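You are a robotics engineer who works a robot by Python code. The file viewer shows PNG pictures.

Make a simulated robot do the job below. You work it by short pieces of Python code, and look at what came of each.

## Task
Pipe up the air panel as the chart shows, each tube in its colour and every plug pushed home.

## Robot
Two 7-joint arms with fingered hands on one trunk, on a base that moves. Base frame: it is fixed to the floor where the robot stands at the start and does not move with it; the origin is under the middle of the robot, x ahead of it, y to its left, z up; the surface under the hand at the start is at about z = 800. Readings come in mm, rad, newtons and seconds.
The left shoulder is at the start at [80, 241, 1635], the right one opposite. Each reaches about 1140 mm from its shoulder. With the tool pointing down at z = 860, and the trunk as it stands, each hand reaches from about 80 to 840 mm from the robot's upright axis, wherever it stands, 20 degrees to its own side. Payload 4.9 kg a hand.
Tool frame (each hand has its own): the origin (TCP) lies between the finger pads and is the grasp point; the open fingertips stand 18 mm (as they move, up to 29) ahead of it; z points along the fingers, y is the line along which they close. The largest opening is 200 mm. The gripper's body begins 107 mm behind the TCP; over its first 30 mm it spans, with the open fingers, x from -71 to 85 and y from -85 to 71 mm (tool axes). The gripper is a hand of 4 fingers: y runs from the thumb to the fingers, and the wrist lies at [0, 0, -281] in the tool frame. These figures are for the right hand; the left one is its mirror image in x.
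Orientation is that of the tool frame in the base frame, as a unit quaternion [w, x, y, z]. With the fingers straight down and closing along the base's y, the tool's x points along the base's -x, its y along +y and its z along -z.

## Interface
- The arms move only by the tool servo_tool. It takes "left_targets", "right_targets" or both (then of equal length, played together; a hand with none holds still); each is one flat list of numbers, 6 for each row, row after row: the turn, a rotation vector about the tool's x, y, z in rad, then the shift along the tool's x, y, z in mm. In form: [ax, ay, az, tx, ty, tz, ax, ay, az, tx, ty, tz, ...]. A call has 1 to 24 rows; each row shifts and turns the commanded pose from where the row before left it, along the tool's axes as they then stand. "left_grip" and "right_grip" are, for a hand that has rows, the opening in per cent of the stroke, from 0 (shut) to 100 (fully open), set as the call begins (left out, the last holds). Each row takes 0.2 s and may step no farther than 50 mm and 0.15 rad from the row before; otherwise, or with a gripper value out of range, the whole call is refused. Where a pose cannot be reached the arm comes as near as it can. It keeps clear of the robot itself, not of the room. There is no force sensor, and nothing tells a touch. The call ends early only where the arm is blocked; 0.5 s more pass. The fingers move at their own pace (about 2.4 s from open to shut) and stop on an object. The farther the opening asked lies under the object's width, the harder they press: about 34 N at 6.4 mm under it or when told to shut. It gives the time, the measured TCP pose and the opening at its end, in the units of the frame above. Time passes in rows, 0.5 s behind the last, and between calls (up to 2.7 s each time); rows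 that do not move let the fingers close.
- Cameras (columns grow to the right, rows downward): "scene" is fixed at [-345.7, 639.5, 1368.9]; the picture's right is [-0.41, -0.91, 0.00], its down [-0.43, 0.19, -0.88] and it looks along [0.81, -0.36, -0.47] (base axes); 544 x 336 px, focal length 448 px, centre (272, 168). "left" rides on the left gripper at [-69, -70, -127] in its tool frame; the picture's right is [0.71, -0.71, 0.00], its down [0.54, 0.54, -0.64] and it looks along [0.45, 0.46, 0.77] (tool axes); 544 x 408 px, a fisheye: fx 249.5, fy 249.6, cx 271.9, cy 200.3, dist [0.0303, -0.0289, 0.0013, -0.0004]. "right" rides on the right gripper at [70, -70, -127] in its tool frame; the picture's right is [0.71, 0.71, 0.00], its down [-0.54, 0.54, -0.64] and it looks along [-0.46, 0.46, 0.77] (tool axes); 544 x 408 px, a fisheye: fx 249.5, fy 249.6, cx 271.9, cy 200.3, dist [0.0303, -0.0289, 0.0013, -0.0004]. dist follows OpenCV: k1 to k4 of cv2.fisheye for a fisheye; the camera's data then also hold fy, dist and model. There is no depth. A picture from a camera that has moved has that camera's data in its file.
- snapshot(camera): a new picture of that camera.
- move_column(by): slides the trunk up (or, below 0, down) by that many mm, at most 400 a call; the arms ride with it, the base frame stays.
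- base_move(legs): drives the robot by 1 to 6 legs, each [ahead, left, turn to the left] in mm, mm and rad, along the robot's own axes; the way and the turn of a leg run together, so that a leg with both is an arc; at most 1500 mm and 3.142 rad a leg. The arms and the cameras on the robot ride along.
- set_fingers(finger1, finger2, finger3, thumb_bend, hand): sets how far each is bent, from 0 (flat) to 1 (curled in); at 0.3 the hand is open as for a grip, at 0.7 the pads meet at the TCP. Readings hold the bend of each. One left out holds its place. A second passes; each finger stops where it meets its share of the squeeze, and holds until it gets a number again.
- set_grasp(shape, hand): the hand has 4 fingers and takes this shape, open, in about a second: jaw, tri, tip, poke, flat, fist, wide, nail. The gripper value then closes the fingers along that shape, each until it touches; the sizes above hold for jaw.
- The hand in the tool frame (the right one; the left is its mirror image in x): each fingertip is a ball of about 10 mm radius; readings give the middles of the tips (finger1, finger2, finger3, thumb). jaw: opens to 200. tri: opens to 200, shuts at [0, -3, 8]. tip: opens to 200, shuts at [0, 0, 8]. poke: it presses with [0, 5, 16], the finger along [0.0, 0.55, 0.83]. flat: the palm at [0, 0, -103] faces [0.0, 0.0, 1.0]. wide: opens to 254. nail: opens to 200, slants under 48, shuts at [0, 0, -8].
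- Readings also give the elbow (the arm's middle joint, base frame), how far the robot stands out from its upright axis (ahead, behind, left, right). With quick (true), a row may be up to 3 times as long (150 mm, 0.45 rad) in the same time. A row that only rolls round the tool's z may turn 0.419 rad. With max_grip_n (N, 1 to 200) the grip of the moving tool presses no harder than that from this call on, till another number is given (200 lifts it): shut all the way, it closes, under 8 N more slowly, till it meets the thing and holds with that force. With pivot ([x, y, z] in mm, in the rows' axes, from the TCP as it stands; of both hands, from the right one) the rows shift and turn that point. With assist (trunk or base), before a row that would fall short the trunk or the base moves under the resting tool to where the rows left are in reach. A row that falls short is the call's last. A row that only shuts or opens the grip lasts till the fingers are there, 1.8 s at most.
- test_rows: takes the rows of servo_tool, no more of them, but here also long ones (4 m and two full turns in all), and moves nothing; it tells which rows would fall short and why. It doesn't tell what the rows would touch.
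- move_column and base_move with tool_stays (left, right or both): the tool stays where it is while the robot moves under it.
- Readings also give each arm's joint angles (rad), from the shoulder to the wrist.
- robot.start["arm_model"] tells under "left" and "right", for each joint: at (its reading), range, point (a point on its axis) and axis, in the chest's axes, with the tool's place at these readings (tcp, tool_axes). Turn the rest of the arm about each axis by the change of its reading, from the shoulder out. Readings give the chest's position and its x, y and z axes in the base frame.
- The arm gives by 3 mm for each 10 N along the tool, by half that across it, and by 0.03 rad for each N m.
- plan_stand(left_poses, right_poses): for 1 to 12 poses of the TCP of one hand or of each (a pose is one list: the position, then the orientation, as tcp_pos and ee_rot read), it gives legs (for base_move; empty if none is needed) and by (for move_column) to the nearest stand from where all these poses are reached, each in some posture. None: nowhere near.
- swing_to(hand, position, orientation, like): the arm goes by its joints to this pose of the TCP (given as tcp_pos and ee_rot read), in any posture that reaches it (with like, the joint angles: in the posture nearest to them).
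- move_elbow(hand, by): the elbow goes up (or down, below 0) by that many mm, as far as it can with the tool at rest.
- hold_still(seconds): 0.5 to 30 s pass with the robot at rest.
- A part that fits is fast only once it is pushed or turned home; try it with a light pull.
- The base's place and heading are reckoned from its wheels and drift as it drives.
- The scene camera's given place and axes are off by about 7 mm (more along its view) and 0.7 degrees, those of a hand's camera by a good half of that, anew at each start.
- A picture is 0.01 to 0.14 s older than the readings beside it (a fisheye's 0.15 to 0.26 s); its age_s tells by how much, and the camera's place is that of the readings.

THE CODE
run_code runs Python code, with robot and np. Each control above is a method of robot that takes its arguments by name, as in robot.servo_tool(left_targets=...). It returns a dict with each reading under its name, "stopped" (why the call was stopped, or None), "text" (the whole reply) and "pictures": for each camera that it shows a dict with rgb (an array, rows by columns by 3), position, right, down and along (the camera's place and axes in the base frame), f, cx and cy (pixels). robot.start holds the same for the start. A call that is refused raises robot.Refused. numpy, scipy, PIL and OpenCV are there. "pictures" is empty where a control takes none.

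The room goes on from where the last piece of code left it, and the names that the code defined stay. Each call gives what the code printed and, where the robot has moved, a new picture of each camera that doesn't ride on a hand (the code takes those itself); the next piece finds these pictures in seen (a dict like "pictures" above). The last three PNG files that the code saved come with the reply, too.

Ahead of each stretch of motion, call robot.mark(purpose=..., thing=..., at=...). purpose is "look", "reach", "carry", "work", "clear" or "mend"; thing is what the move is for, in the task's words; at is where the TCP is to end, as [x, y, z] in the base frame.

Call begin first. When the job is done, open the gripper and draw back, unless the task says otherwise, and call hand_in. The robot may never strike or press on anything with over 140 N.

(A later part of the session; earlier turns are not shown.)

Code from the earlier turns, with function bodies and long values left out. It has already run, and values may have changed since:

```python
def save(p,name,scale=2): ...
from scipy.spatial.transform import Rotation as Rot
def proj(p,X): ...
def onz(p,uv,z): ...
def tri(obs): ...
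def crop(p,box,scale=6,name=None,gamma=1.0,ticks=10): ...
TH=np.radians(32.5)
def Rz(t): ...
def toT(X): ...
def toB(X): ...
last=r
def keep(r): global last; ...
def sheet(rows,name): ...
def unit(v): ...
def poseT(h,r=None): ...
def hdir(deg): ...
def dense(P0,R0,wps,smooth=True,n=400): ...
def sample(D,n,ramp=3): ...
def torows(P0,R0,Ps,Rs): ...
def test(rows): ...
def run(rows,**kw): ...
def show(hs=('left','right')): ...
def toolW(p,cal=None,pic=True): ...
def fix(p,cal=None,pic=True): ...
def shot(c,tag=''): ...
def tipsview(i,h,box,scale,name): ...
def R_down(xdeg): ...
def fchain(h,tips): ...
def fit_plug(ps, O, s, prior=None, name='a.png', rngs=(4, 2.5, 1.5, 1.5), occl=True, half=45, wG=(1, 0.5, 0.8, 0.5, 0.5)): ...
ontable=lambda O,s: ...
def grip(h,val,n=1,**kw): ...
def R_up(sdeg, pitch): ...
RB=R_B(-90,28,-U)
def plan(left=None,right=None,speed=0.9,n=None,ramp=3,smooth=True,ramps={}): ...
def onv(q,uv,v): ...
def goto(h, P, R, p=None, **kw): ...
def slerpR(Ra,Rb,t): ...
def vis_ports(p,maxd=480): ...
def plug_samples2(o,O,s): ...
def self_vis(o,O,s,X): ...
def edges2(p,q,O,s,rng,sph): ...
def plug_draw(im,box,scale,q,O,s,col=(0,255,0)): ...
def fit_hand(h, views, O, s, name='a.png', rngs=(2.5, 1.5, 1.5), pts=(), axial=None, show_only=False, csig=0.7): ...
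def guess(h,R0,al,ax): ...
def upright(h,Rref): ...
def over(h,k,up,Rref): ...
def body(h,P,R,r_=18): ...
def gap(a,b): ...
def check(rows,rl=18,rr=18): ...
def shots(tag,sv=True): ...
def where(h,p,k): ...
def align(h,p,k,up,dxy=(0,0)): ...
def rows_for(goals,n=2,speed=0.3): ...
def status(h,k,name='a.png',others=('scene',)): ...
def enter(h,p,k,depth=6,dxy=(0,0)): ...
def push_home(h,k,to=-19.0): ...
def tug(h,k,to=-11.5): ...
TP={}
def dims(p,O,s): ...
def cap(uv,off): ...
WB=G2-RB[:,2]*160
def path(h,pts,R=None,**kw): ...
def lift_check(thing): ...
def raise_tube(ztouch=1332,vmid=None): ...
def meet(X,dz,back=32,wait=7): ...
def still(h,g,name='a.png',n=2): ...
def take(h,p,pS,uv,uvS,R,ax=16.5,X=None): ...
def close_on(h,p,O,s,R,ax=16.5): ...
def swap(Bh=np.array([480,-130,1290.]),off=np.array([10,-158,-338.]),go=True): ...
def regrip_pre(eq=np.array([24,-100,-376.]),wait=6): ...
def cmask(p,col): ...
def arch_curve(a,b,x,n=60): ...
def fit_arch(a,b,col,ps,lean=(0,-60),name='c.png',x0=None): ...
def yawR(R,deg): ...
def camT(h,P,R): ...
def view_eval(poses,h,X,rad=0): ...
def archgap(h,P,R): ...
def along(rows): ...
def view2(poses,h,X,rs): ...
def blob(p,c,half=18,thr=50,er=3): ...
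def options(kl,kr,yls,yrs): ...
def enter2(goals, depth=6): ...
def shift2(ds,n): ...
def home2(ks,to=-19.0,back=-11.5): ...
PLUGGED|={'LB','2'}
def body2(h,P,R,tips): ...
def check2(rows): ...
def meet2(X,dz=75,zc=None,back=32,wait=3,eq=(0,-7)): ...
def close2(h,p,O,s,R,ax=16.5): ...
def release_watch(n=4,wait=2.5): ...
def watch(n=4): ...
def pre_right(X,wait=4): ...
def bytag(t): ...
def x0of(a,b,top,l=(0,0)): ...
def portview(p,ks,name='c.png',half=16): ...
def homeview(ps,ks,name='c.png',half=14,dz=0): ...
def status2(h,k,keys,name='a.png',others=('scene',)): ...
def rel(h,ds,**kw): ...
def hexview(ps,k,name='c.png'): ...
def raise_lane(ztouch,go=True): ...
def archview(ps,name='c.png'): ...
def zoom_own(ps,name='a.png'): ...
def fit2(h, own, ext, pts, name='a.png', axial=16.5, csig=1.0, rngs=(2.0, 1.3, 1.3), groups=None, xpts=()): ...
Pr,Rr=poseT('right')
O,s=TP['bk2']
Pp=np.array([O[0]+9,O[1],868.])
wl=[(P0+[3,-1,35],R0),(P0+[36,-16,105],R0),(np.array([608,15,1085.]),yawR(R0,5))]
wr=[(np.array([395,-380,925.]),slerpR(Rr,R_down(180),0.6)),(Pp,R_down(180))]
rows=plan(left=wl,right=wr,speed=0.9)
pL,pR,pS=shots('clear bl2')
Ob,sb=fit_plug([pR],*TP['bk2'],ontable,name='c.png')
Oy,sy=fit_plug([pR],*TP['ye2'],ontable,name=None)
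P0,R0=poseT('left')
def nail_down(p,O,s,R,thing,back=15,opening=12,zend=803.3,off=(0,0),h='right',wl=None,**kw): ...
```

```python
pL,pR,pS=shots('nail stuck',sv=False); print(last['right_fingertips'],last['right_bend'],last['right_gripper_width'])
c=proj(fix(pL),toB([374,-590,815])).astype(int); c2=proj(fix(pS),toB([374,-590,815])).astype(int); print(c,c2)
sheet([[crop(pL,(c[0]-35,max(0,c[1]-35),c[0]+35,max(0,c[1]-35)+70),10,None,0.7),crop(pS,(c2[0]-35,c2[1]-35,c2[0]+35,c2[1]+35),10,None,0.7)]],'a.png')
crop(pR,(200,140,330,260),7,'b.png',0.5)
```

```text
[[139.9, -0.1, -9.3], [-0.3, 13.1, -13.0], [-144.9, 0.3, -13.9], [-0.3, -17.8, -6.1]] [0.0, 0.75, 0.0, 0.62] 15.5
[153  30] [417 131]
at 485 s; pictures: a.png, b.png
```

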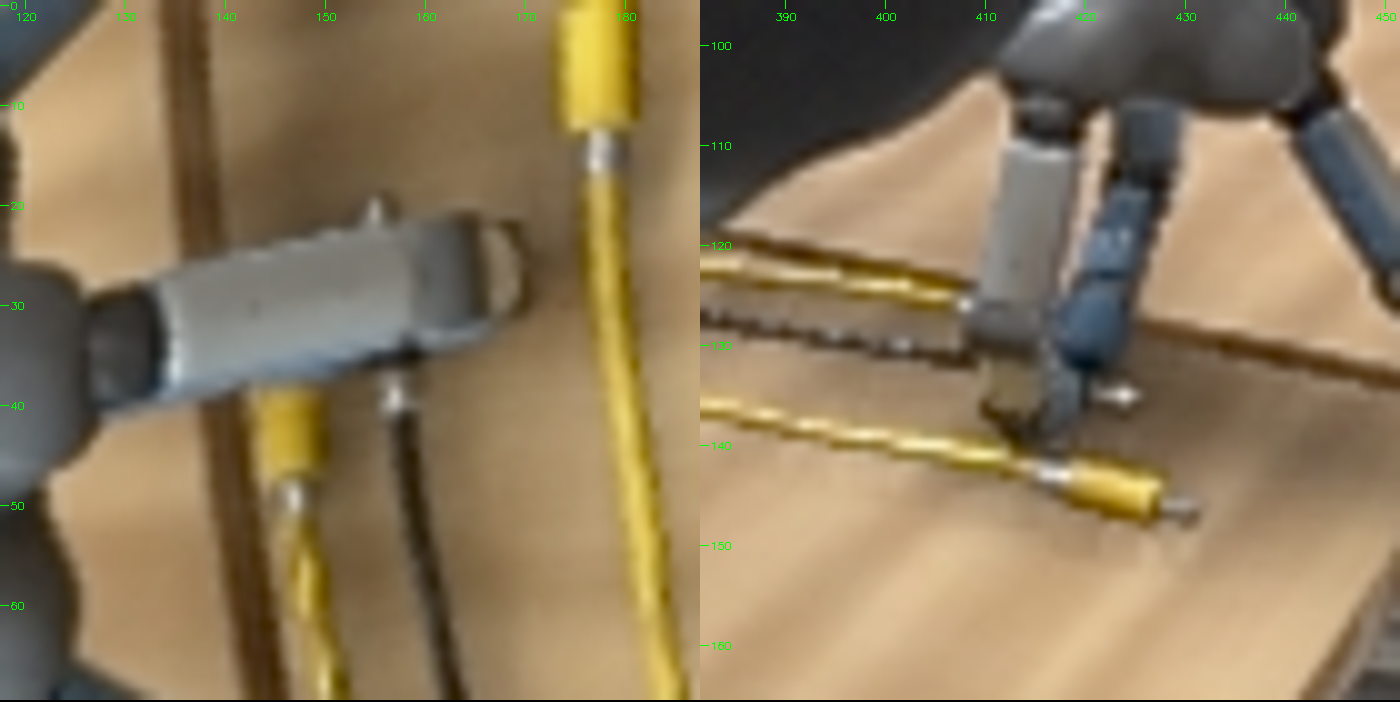

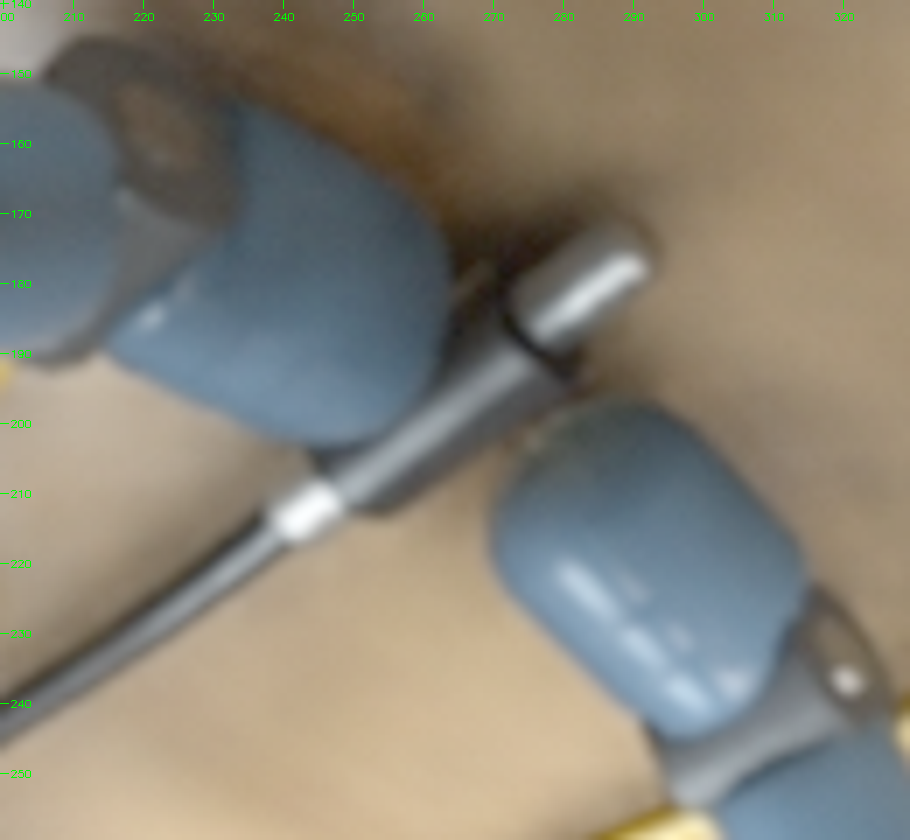

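```python
keep(robot.hold_still(seconds=0.5))
p=shot('right','nail down'); P,R=toolW(p); print(np.round([toT(P+R@np.array(t)) for t in last['right_fingertips']],1).tolist(), toT(P).round(1),last['right_gripper_width'])
O1,s1=fit_plug([p],Ob+[0,-3,0],sb,ontable,name='a.png')
```

```text
[[226.8, -590.1, 818.3], [373.3, -570.7, 812.5], [518.2, -585.3, 815.4], [372.9, -604.1, 811.8]] [ 372.7 -587.8  804.4] 15.4
plug O [ 365.42 -592.67  807.28] s [-1.    -0.002  0.001] sd [0.24 0.21 0.3 ] [0.7 0.5] n [28] cost 6.2
at 485 s; pictures: scene, a.png
```

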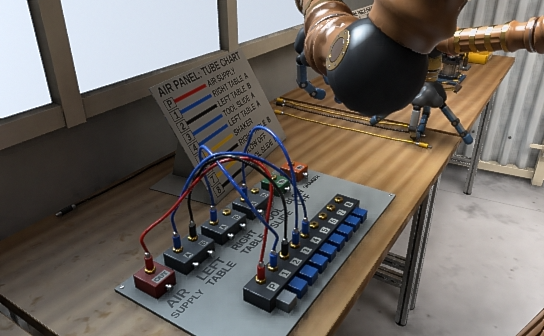

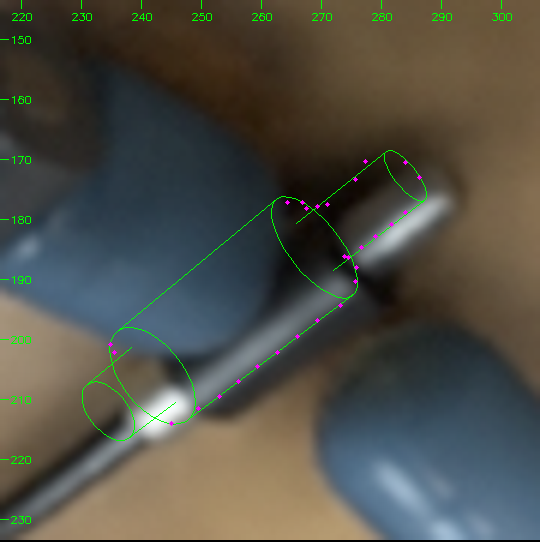

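```python
grip('right',0,max_grip_n=5); print(last['right_gripper_width'],last['right_fingertips'])
if 6<last['right_gripper_width']<13: w=lift_check("black tube for port 6")
rows=raise_lane(1325)
```

```text
6.1 [[135.2, 0.1, -4.9], [-0.3, 13.6, -7.0], [-140.1, 0.3, -6.9], [0.8, -12.7, -8.4]]
width 6.1 [[121.2, 0.0, 3.7], [-0.3, 13.6, -7.0], [-128.6, -0.5, 0.3], [0.8, -12.7, -8.4]]
gap [299, 285, 285, 296, 289, 312, 349, 367, 277, 180, 114]
22 rows; every row is in reach
right fingertips at the last pose, as now bent (base frame): [[544.0, 33.0, 1444.0], [577.0, 12.0, 1328.0], [579.0, -12.0, 1200.0], [557.0, -4.0, 1328.0]]
at 488 s; pictures: scene, a.png
```

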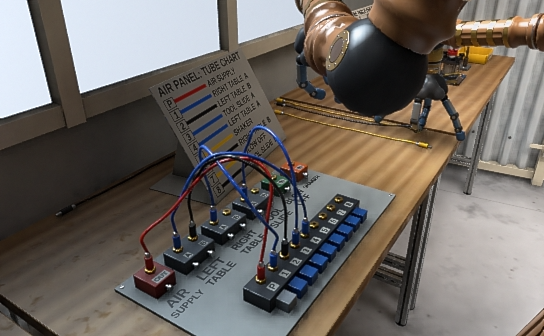

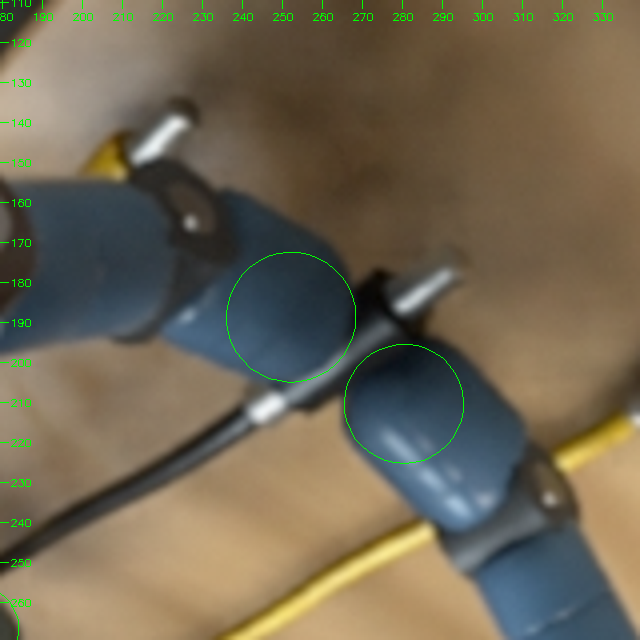

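```python
r=run(rows,max_grip_n=8); print(last['right_gripper_width'])
keep(robot.hold_still(seconds=1))
pL,pR,pS=shots('lifted bk2',sv=False); sheet([[crop(pL,(180,20,360,160),5,None,0.8),crop(pS,(290,90,430,190),7,None,0.8)]],'a.png')
```

```text
0.0
at 494 s; pictures: scene, a.png
```

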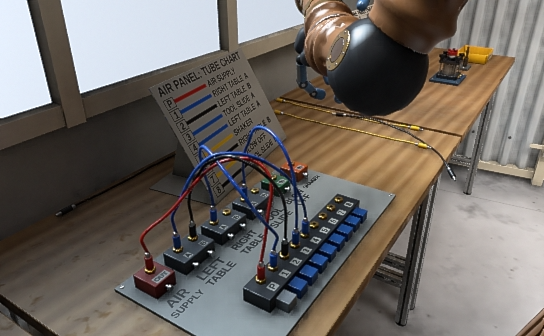

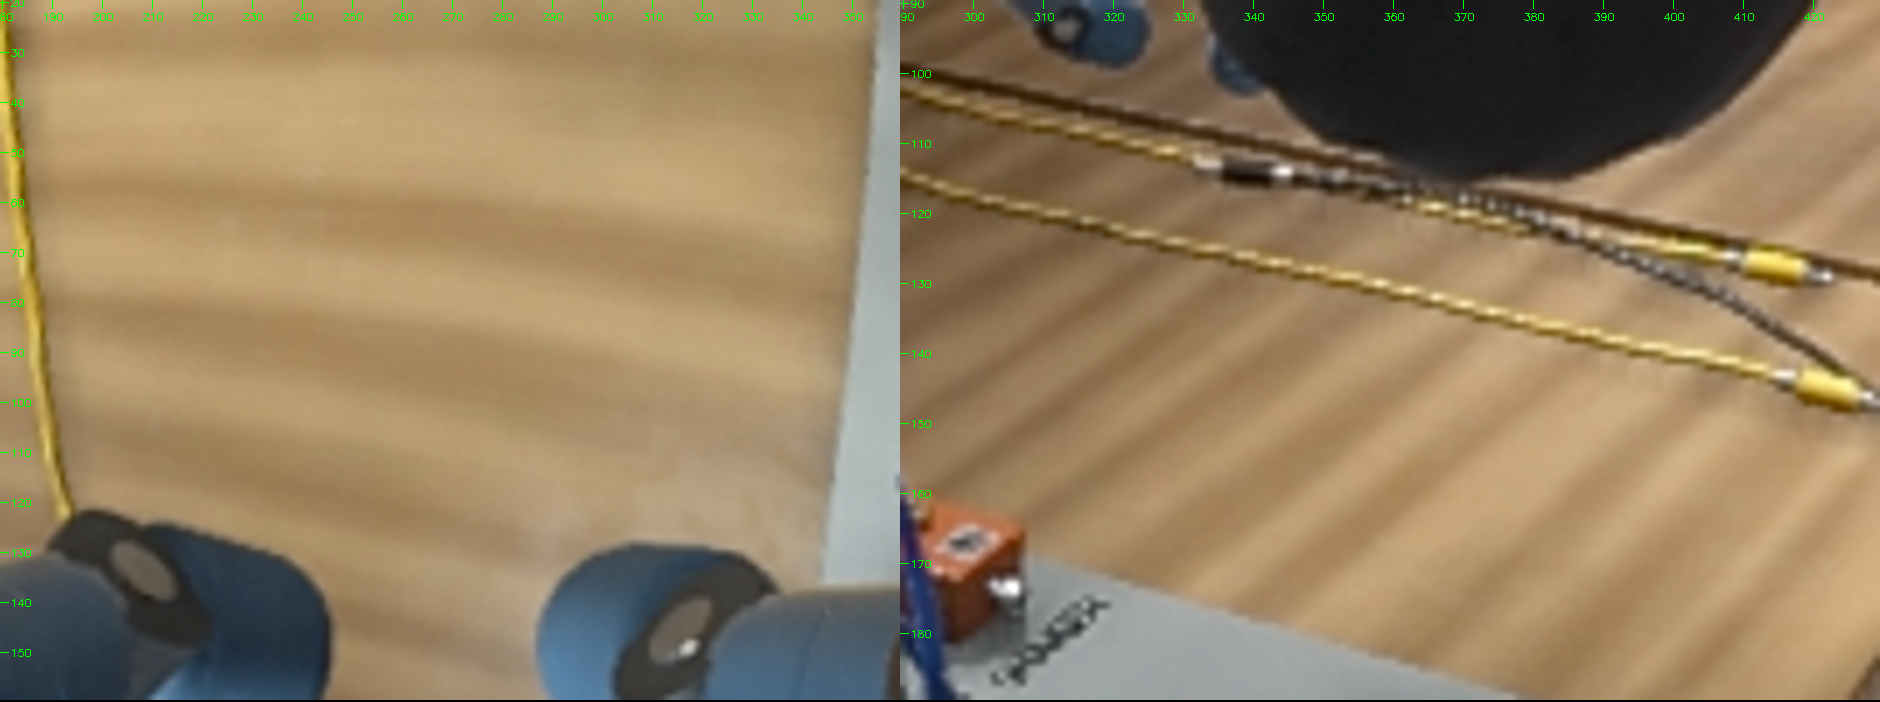

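```python
pS0=pS; pL,pR,pS=shots('dropped bk2',sv=False); save(pR,'right.png'); save(pL,'left.png')
sheet([[crop(pS0,(320,95,470,195),6,None,0.8),crop(pS,(320,95,470,195),6,None,0.8)]],'a.png'); show()
```

```text
left [ 484.9 -198.4 1045.5] z [ 0.003 -0.477 -0.879] x [ 0.71   0.619 -0.334] q [0.483, 0.433, -1.328, 1.719, 0.726, -1.403, 0.14] elb [ 220.  252. 1234.] [0.61, 0.61, 0.61, 0.61] [[-30.6, 0.2, 8.0], [0.5, 31.9, 7.5], [31.4, 0.3, 8.3], [-0.3, -31.8, 7.8]]
right [ 479.  -295.4 1326.9] z [-0.085  0.973 -0.214] x [-0.021  0.213  0.977] q [-1.621, -0.827, 1.627, 1.803, 2.183, -1.51, 0.211] elb [  88. -617. 1336.] [0.26, 0.75, 0.26, 0.66] [[114.7, 0.2, 5.4], [0.1, 7.7, -9.5], [-115.9, 0.2, 6.4], [-0.1, -7.0, -8.0]]
t 494.0 base [-49.8 -48.4] 0.0108 chest z 1635.1
at 494 s; pictures: right.png, left.png, a.png
```

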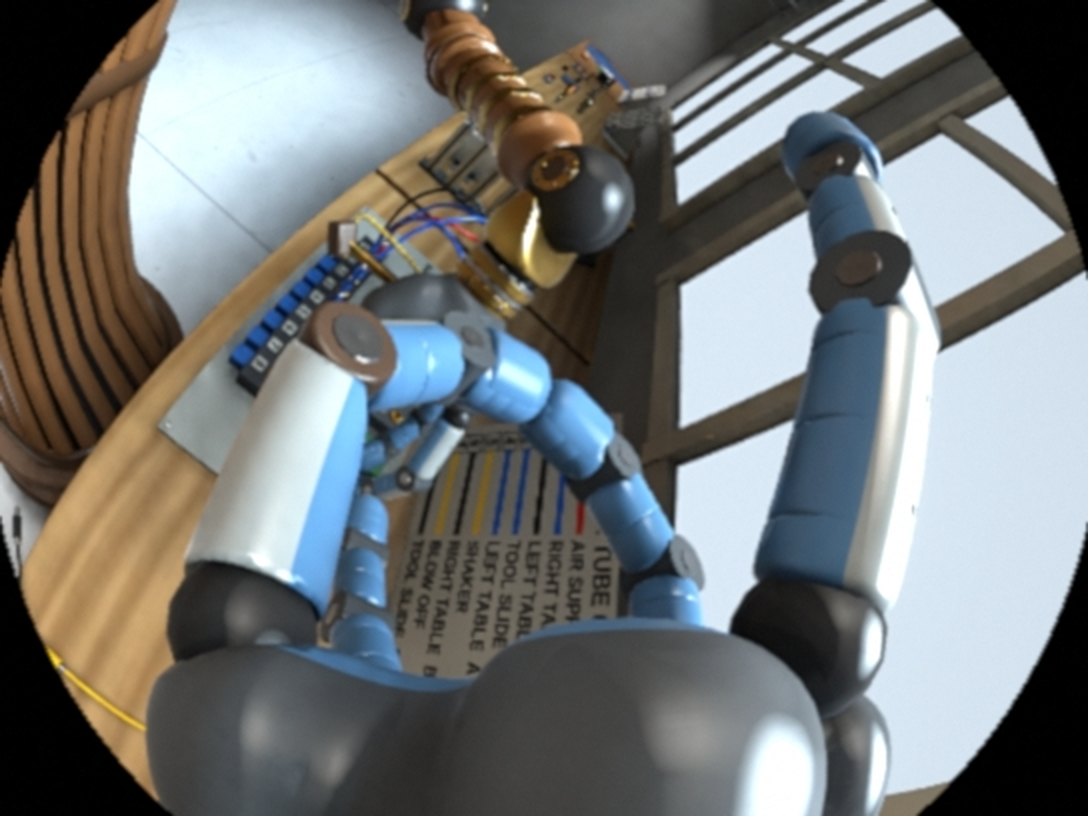

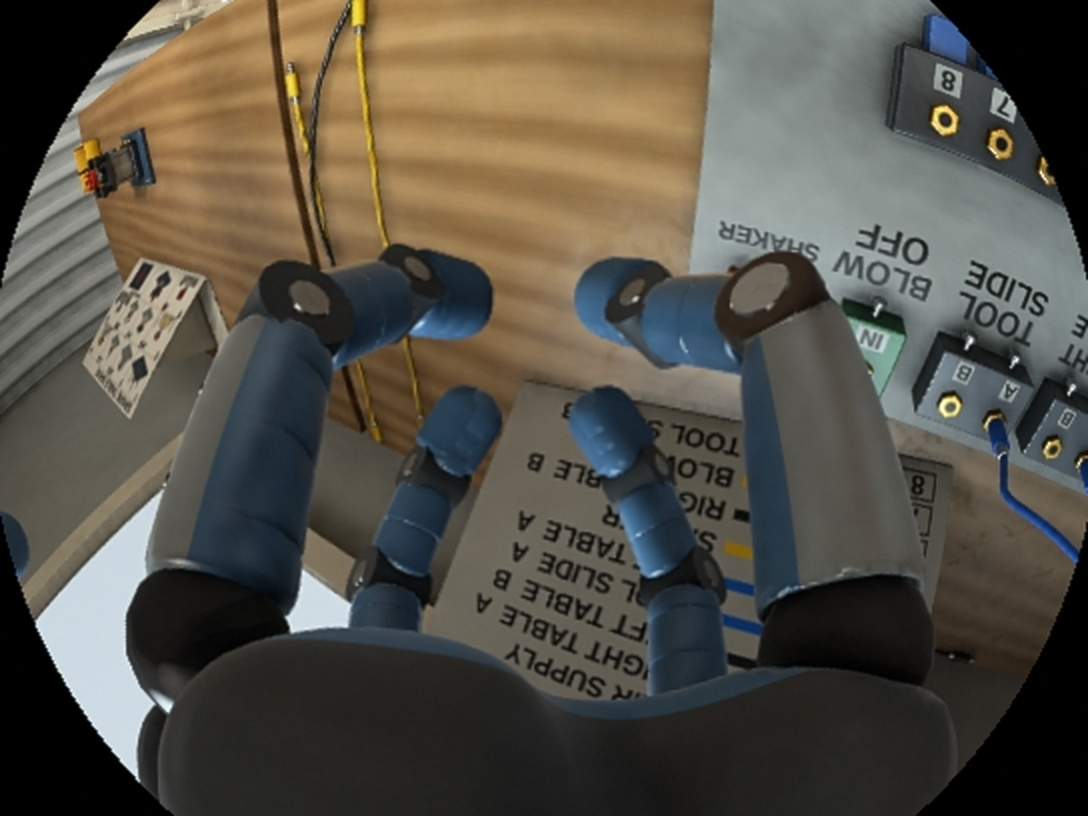

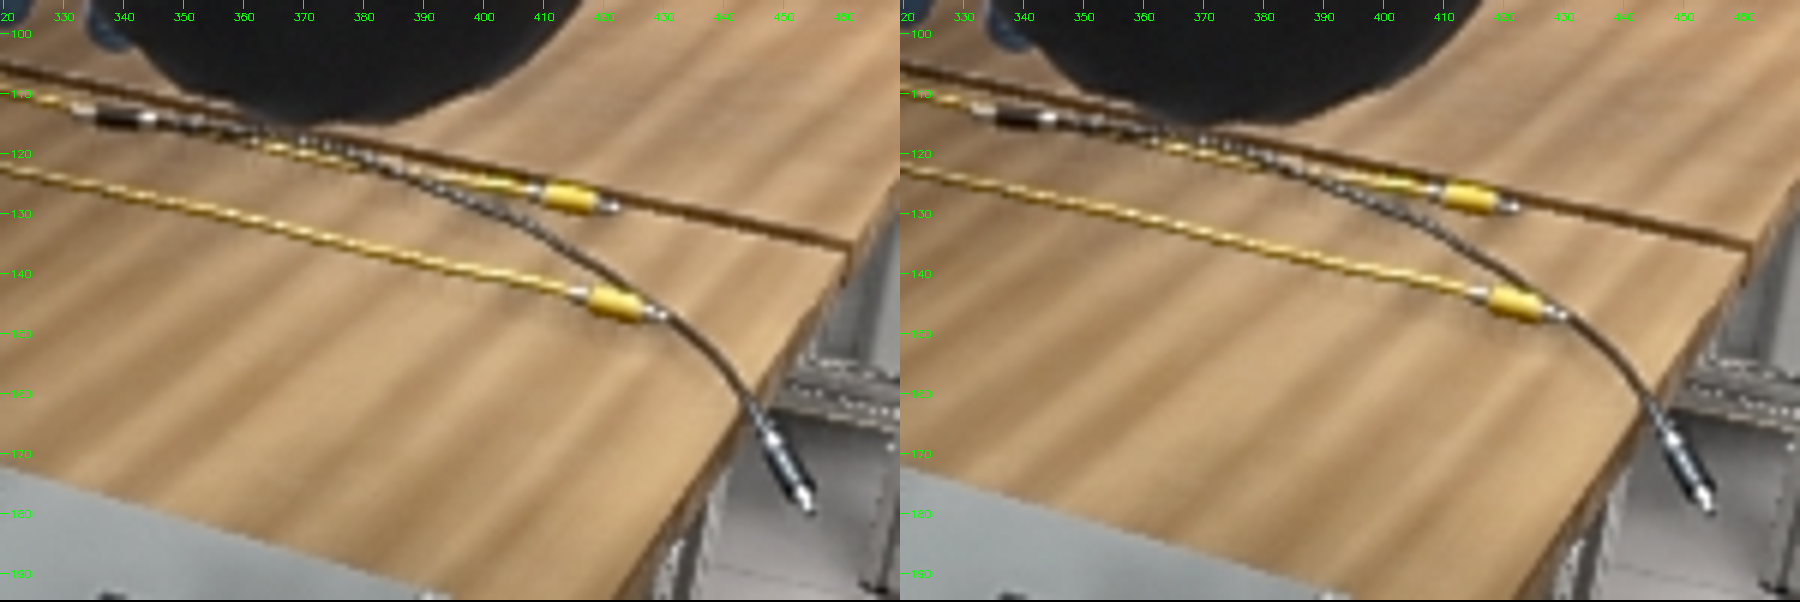

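```python
sheet([[crop(pR,(0,240,50,300),12,None,0.7,ticks=5),crop(pS,(425,145,475,205),12,None,0.7,ticks=5)]],'a.png')
qS=fix(pS)
for nm,uv,z in (('edge',(443.5,160.5),803.5),('tube',(431,147),803.5),('tube',(410,132.5),803.5),('far plug',(339,114),807.3),('ye1',(422,145),807.3),('ye2',(414,127.5),807.3)):
    print(nm,toT(onz(qS,uv,z)).round())
```

```text
edge [ 258. -456.  804.]
tube [ 312. -524.  804.]
tube [ 398. -595.  804.]
far plug [ 650. -609.  807.]
ye1 [ 336. -515.  807.]
ye2 [ 397. -632.  807.]
at 494 s; pictures: a.png
```

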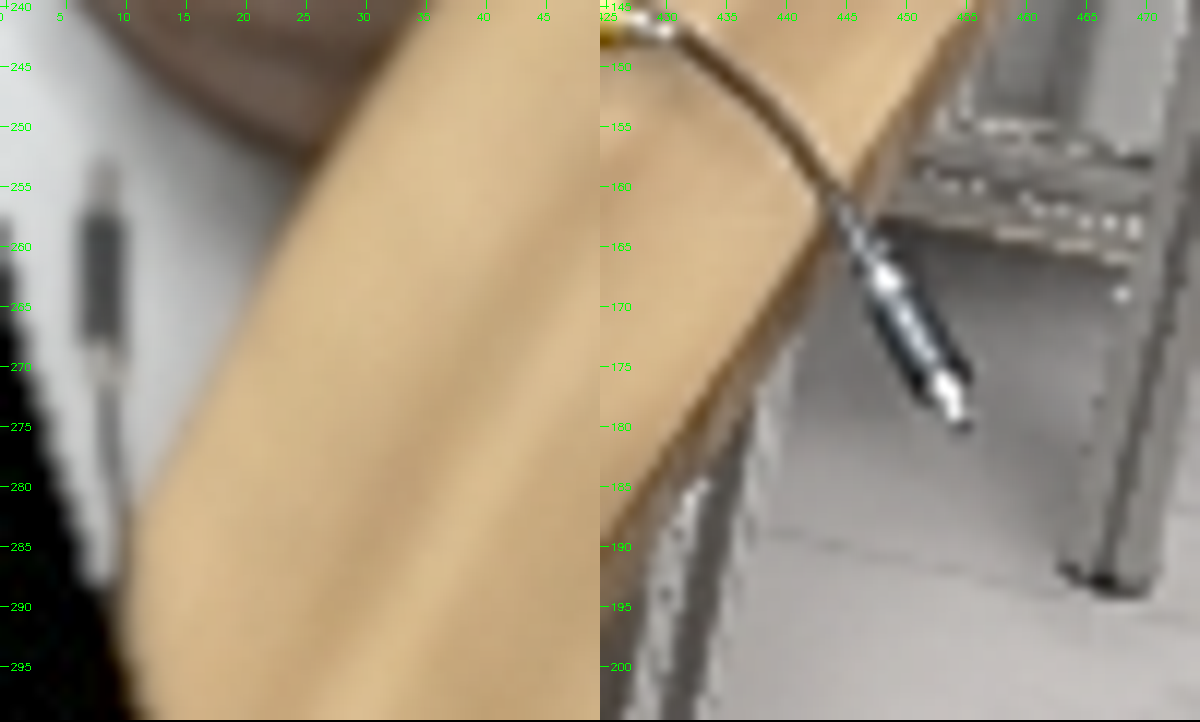

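```python
Xa,e=tri([(fix(pR),(8.3,253)),(qS,(454.7,180))]); Xb,e2=tri([(fix(pR),(8.5,271)),(qS,(447.7,166.5))]); Xa,Xb=toT(Xa),toT(Xb); print(Xa.round(1),e,Xb.round(1),e2,np.linalg.norm(Xa-Xb))
sb=unit(Xa-Xb); Ob=Xa-sb*13
Ob,sb=fit_plug([pR,pS],Ob,sb,name='a.png',half=20,rngs=(1.5,1.2))
sd=np.degrees(np.arctan2(sb[1],sb[0])); pt=np.degrees(np.arcsin(sb[2])); print(sd,pt)
Rg=R_up(sd,pt); g=Ob-sb*15; Ph=g-Rg[:,2]*62
P,R=poseT('right')
rows=plan(right=[(np.array([380,-400,1150.]),R_up(112,40)),(np.array([240,-420,950.]),R_up(sd,0)),(Ph,Rg)],speed=0.9); check2(rows); test(rows); print(Ph)
```

```text
[ 211.  -398.3  783.8] [array([0.1, 0. ]), array([ 0.1, -0. ])] [ 240.1 -431.   801.1] [array([0.1, 0.1]), array([ 0.2, -0. ])] 47.098433131249664
plug O [ 219.71 -408.76  789.57] s [-0.584  0.707 -0.399] sd [0.34 0.54 0.78] [1.6 4. ] n [37, 39] cost 18.5
129.5478246792062 -23.510255544058968
gap [106, 144, 155, 146, 156, 181, 197, 215, 228]
18 rows; every row is in reach
right fingertips at the last pose, as now bent (base frame): [[294.0, -189.0, 801.0], [391.0, -212.0, 860.0], [496.0, -254.0, 892.0], [387.0, -226.0, 859.0]]
[ 212.72325401 -400.29286492  852.40478058]
at 494 s; pictures: scene, a.png
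```

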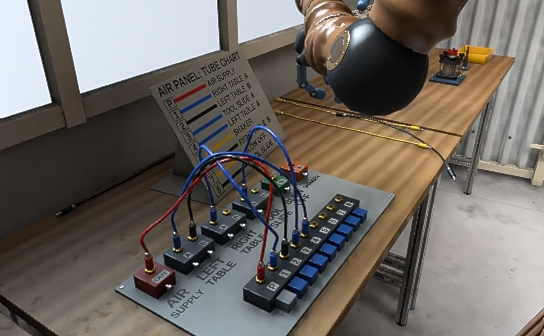

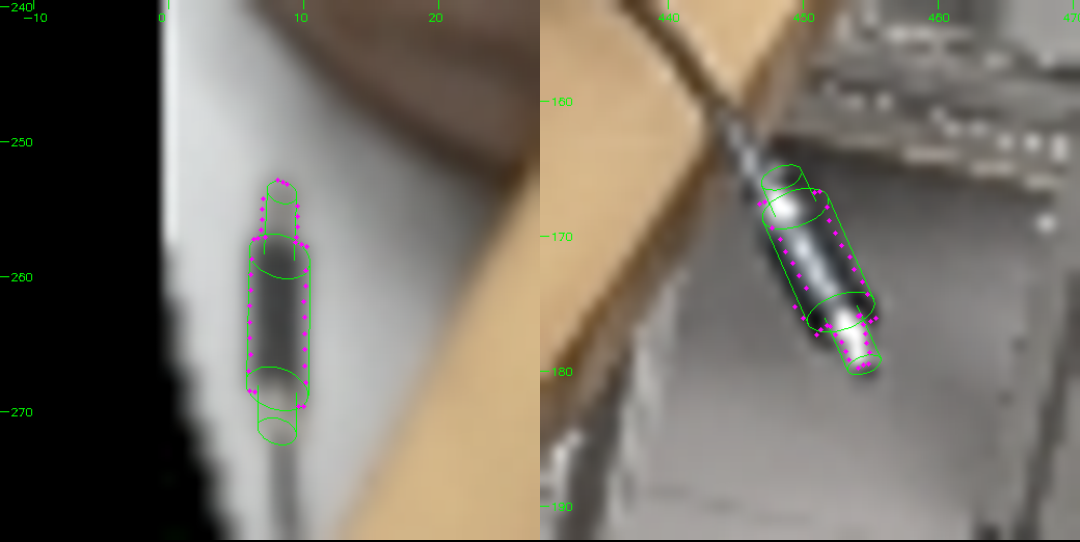

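```python
def R_roll(sd,pt,roll): return R_up(sd,pt)@Rot.from_euler('x',roll,degrees=True).as_matrix()
for roll in (25,-25): print(roll,R_roll(sd,pt,roll)[:,2].round(2))
roll=25 if R_roll(sd,pt,25)[:2,2]@hdir(40)[:2]>0 else -25
Rg=R_roll(sd,pt,roll); g=Ob-sb*15; Ph=g-Rg[:,2]*45
rows=plan(right=[(np.array([380,-400,1150.]),R_up(112,40)),(np.array([225,-430,940.]),R_roll(sd,0,roll*0.6)),(Ph,Rg)],speed=0.9); check2(rows); test(rows); print(Ph)
robot.mark(purpose="mend",thing="the dropped black tube's overhanging plug",at=toB(g+Rg[:,2]*9).round().tolist())
r=run(rows,right_grip=15)
keep(robot.hold_still(seconds=0.5))
pL,pR,pS=shots('over hanging bk2',sv=False); save(pR,'right.png'); show(('right',))
Ob,sb=fit_plug([pR,pS],Ob,sb,name='a.png')
```

```text
25 [-0.1  -0.55 -0.83]
-25 [ 0.56 -0.01 -0.83]
gap [107, 144, 152, 145, 169, 205, 244, 278, 305]
18 rows; every row is in reach
right fingertips at the last pose, as now bent (base frame): [[297.0, -206.0, 782.0], [391.0, -236.0, 843.0], [499.0, -272.0, 873.0], [390.0, -250.0, 836.0]]
[ 203.44757258 -418.92800534  832.94981145]
right [ 203.1 -415.4  831.7] z [ 0.555 -0.005 -0.832] x [-0.584  0.71  -0.393] q [-0.422, -0.925, 0.276, 1.854, 0.105, -0.382, -0.543] elb [-270. -436. 1335.] [0.0, 0.7, 0.0, 0.59] [[146.0, 0.2, -14.0], [0.4, 24.9, -8.3], [-146.2, -0.8, -12.5], [0.1, -25.4, -8.5]]
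t 498.4 base [-49.8 -48.3] 0.0108 chest z 1635.9
plug O [ 220.65 -411.08  788.29] s [-0.549  0.752 -0.364] sd [0.36 0.19 0.27] [2.  0.6] n [35, 38] cost 24.2
at 498 s; pictures: scene, right.png, a.png
```

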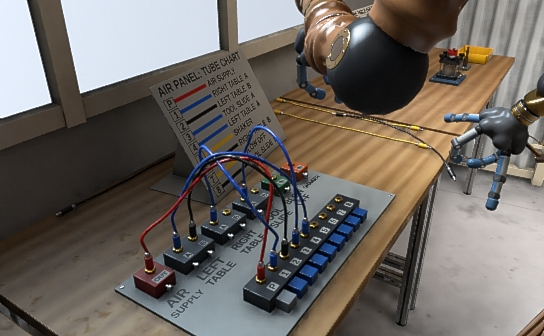

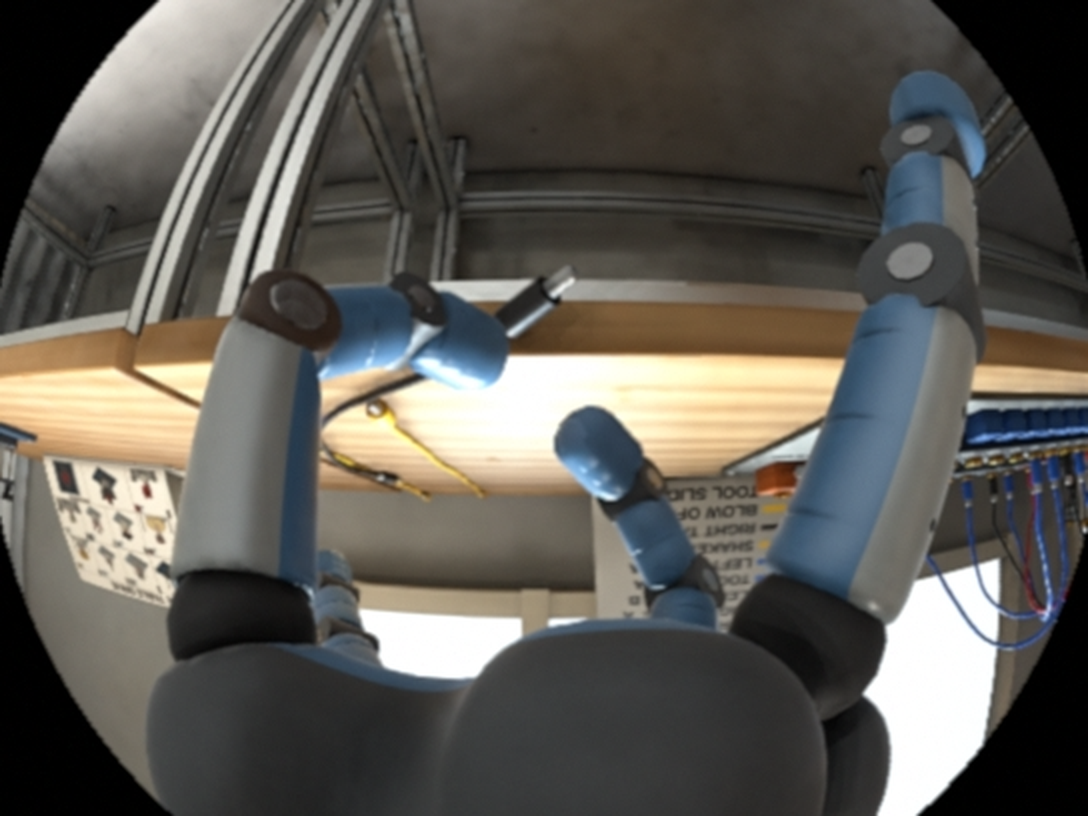

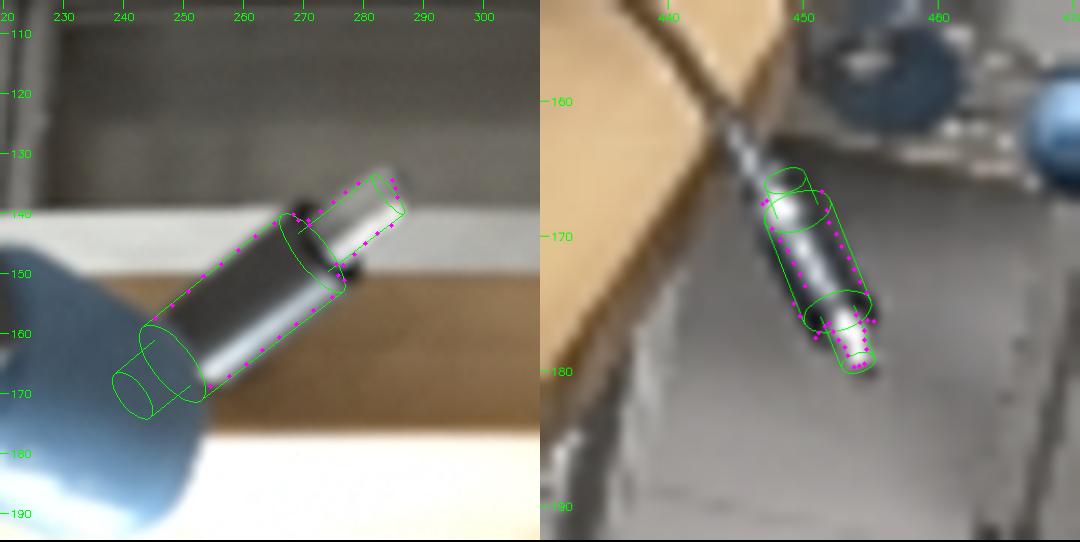

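```python
Ob2=Ob+sb*1.8; sb2=unit(sb+unit([-0.584,0.707,-0.399])); g=Ob2-sb2*15.5; Pg=g+Rg[:,2]*9
# bench edge from the right camera (top edge)
q=fix(pR); print([toT(onz(q,uv,800.8)).round(1).tolist() for uv in ((300,176.7),(350,177.5),(400,179.5))])
tips=[[146,0,-14],[0,21,-8.3],[-146,0,-12.5],[0,-21,-8.3]]
for ch in fchain('right',[np.array(t,float) for t in tips]): print([(Pg+Rg@c).round().astype(int).tolist() for c in ch])
print(Pg.round(1))
```

```text
[[254.0, -385.8, 800.8], [254.8, -338.8, 800.8], [257.1, -284.6, 800.8]]
[[140, -379, 852], [135, -348, 803], [134, -325, 764], [140, -318, 739]]
[[208, -379, 898], [247, -371, 854], [253, -388, 816], [241, -406, 801]]
[[207, -461, 898], [255, -493, 884], [292, -516, 870], [312, -524, 855]]
[[140, -461, 853], [165, -470, 800], [198, -454, 779], [216, -436, 785]]
[ 233.5 -421.1  786.1]
at 498 s; pictures: none, as the robot has not moved
```

```python
r=goto('right',Pg,Rg,pR,n=7,speed=0.3,right_grip=11)
p=shot('right','around'); tipsview(p['id'],'right',(180,100,370,290),4,'b.png')
grip('right',0,max_grip_n=8); keep(robot.hold_still(seconds=0.5)); print(last['right_gripper_width'],last['right_fingertips'])
p=shot('right','pinched'); pS=shot('scene','pinched'); tipsview(p['id'],'right',(180,100,370,290),4,'a.png')
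P,R=toolW(p); O1,s1=fit_plug([p],Ob2,sb2,name=None); print('in tool',(R.T@(toB(O1)-P)).round(1),(R.T@toB(s1)).round(2))
```

```text
10.6 [[120.7, -0.3, 4.1], [0.2, 13.4, -7.8], [-119.7, -0.3, 4.3], [-0.2, -14.5, -7.7]]
plug O [ 210.24 -410.41  791.78] s [-0.764  0.621 -0.173] sd [2.04 0.22 0.72] [1.8 0.4] n [32] cost 5.3
in tool [ 18.5  -3.3 -16.8] [ 0.95 -0.08 -0.29]
at 502 s; pictures: scene, b.png, a.png
```

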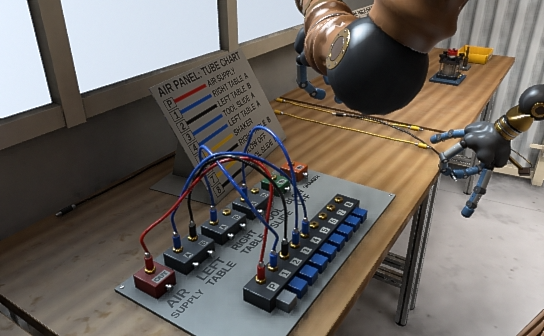

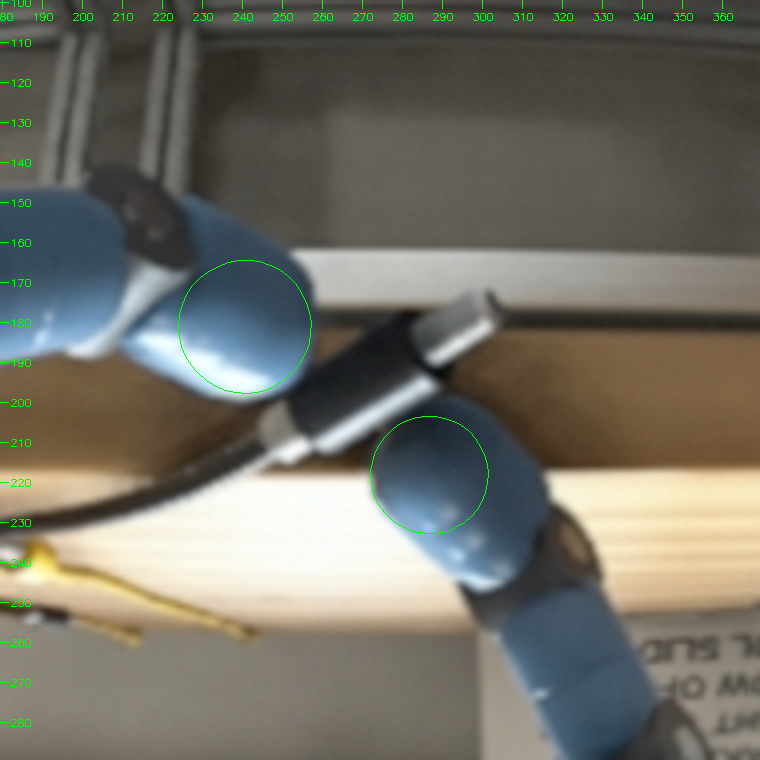

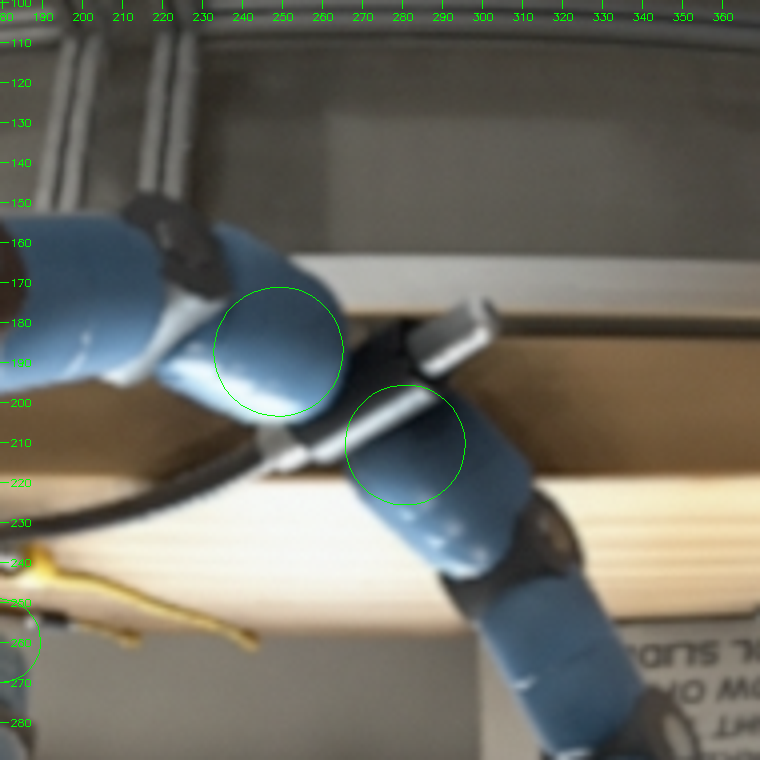

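```python
wps=[(np.array([235,-430,870.]),R_roll(130,-10,-15)),(np.array([320,-505,1050.]),R_up(130,20)),(np.array([440,-555,1260.]),R_up(112,55)),(np.array([477,-520,1345.]),R_up(100,72)),(np.array([480,-370,1347.]),R_up(95,78)),(np.array([480,-295,1321.]),R_up(95,78))]
rows=plan(right=wps,speed=0.98,ramp=2.5); check2(rows); test(rows)
robot.mark(purpose="carry",thing="black tube for port 6",at=toB([480,-295,1321]).round().tolist())
if len(rows['right'])<=24:
    r=run(rows); print(last['right_gripper_width'])
    keep(robot.hold_still(seconds=1))
    pL,pR,pS=shots('lifted bk2',sv=False); sheet([[crop(pL,(130,0,360,160),4,None,0.8,ticks=20),crop(pS,(280,90,440,190),7,None,0.8)[:640]]],'a.png')
```

```text
gap [299, 257, 232, 232, 242, 267, 316, 353, 283, 188, 112]
22 rows; every row is in reach
right fingertips at the last pose, as now bent (base frame): [[545.0, 36.0, 1438.0], [579.0, 13.0, 1322.0], [576.0, -6.0, 1202.0], [556.0, -3.0, 1322.0]]
8.9
at 508 s; pictures: scene
```

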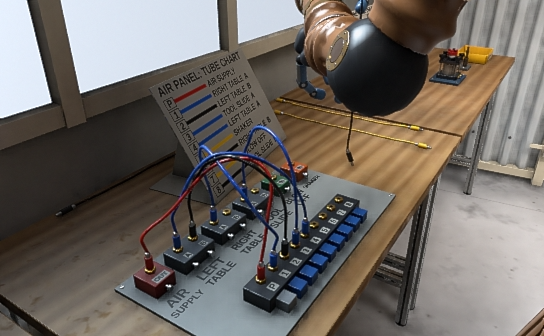

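```python
sheet([[crop(pL,(230,40,330,140),7,None,0.8),crop(pS,(325,130,375,180),14,None,0.8)]],'a.png')
```

```text
at 508 s; pictures: a.png
```

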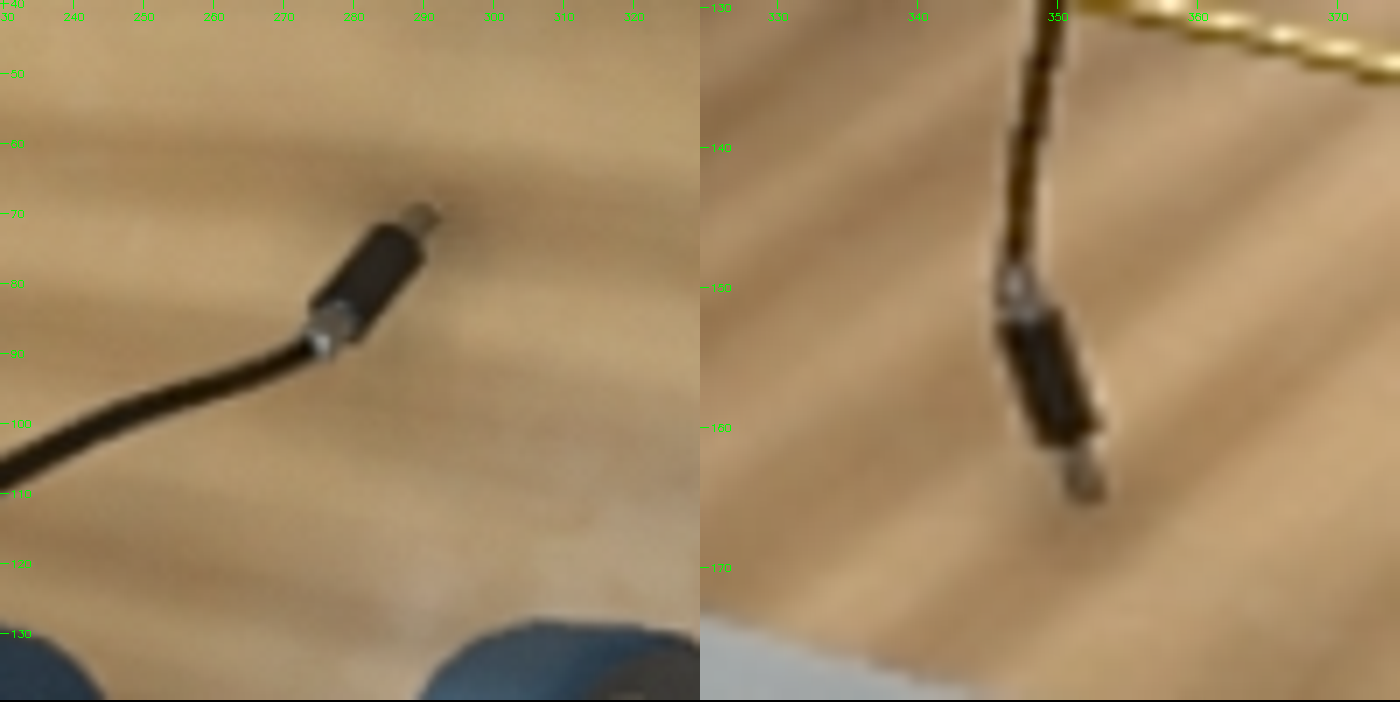

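```python
X,e=tri([(fix(pL),(281.5,79.7)),(fix(pS),(349.3,156.5))]); X=toT(X); print(X.round(1),e)
g=meet2(np.array([478,-299,821.]),eq=(0,-4))
pL,pS=still('left',g)
```

```text
[ 471.5 -300.5  822.9] [array([0. , 0.1]), array([0., 0.])]
at 515 s; pictures: scene, a.png
```

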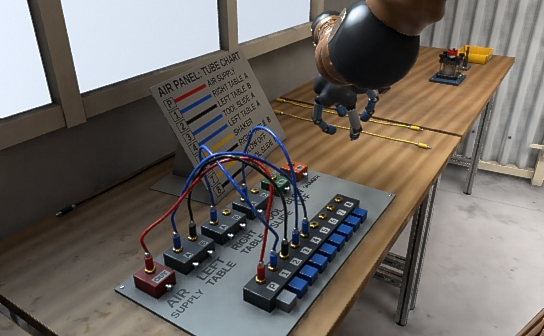

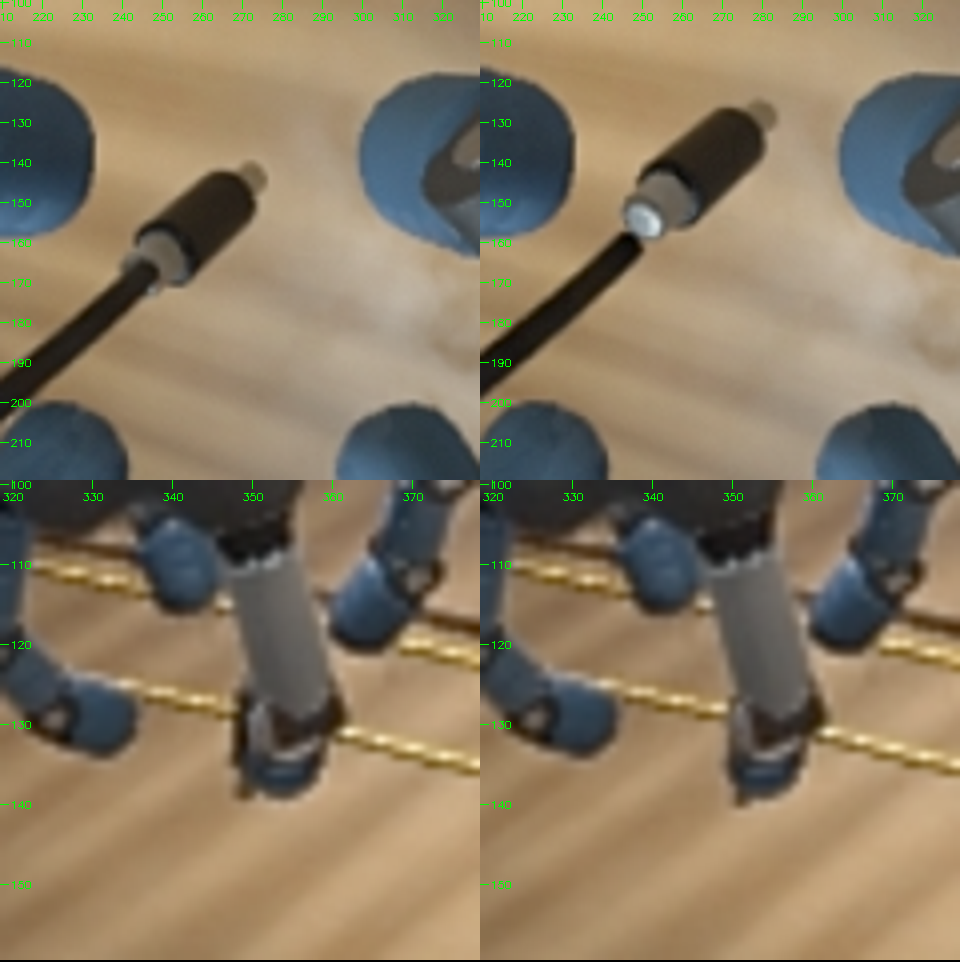

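```python
keep(robot.hold_still(seconds=7)); pL,pS=still('left',g,n=3)
```

```text
at 525 s; pictures: scene, a.png
```

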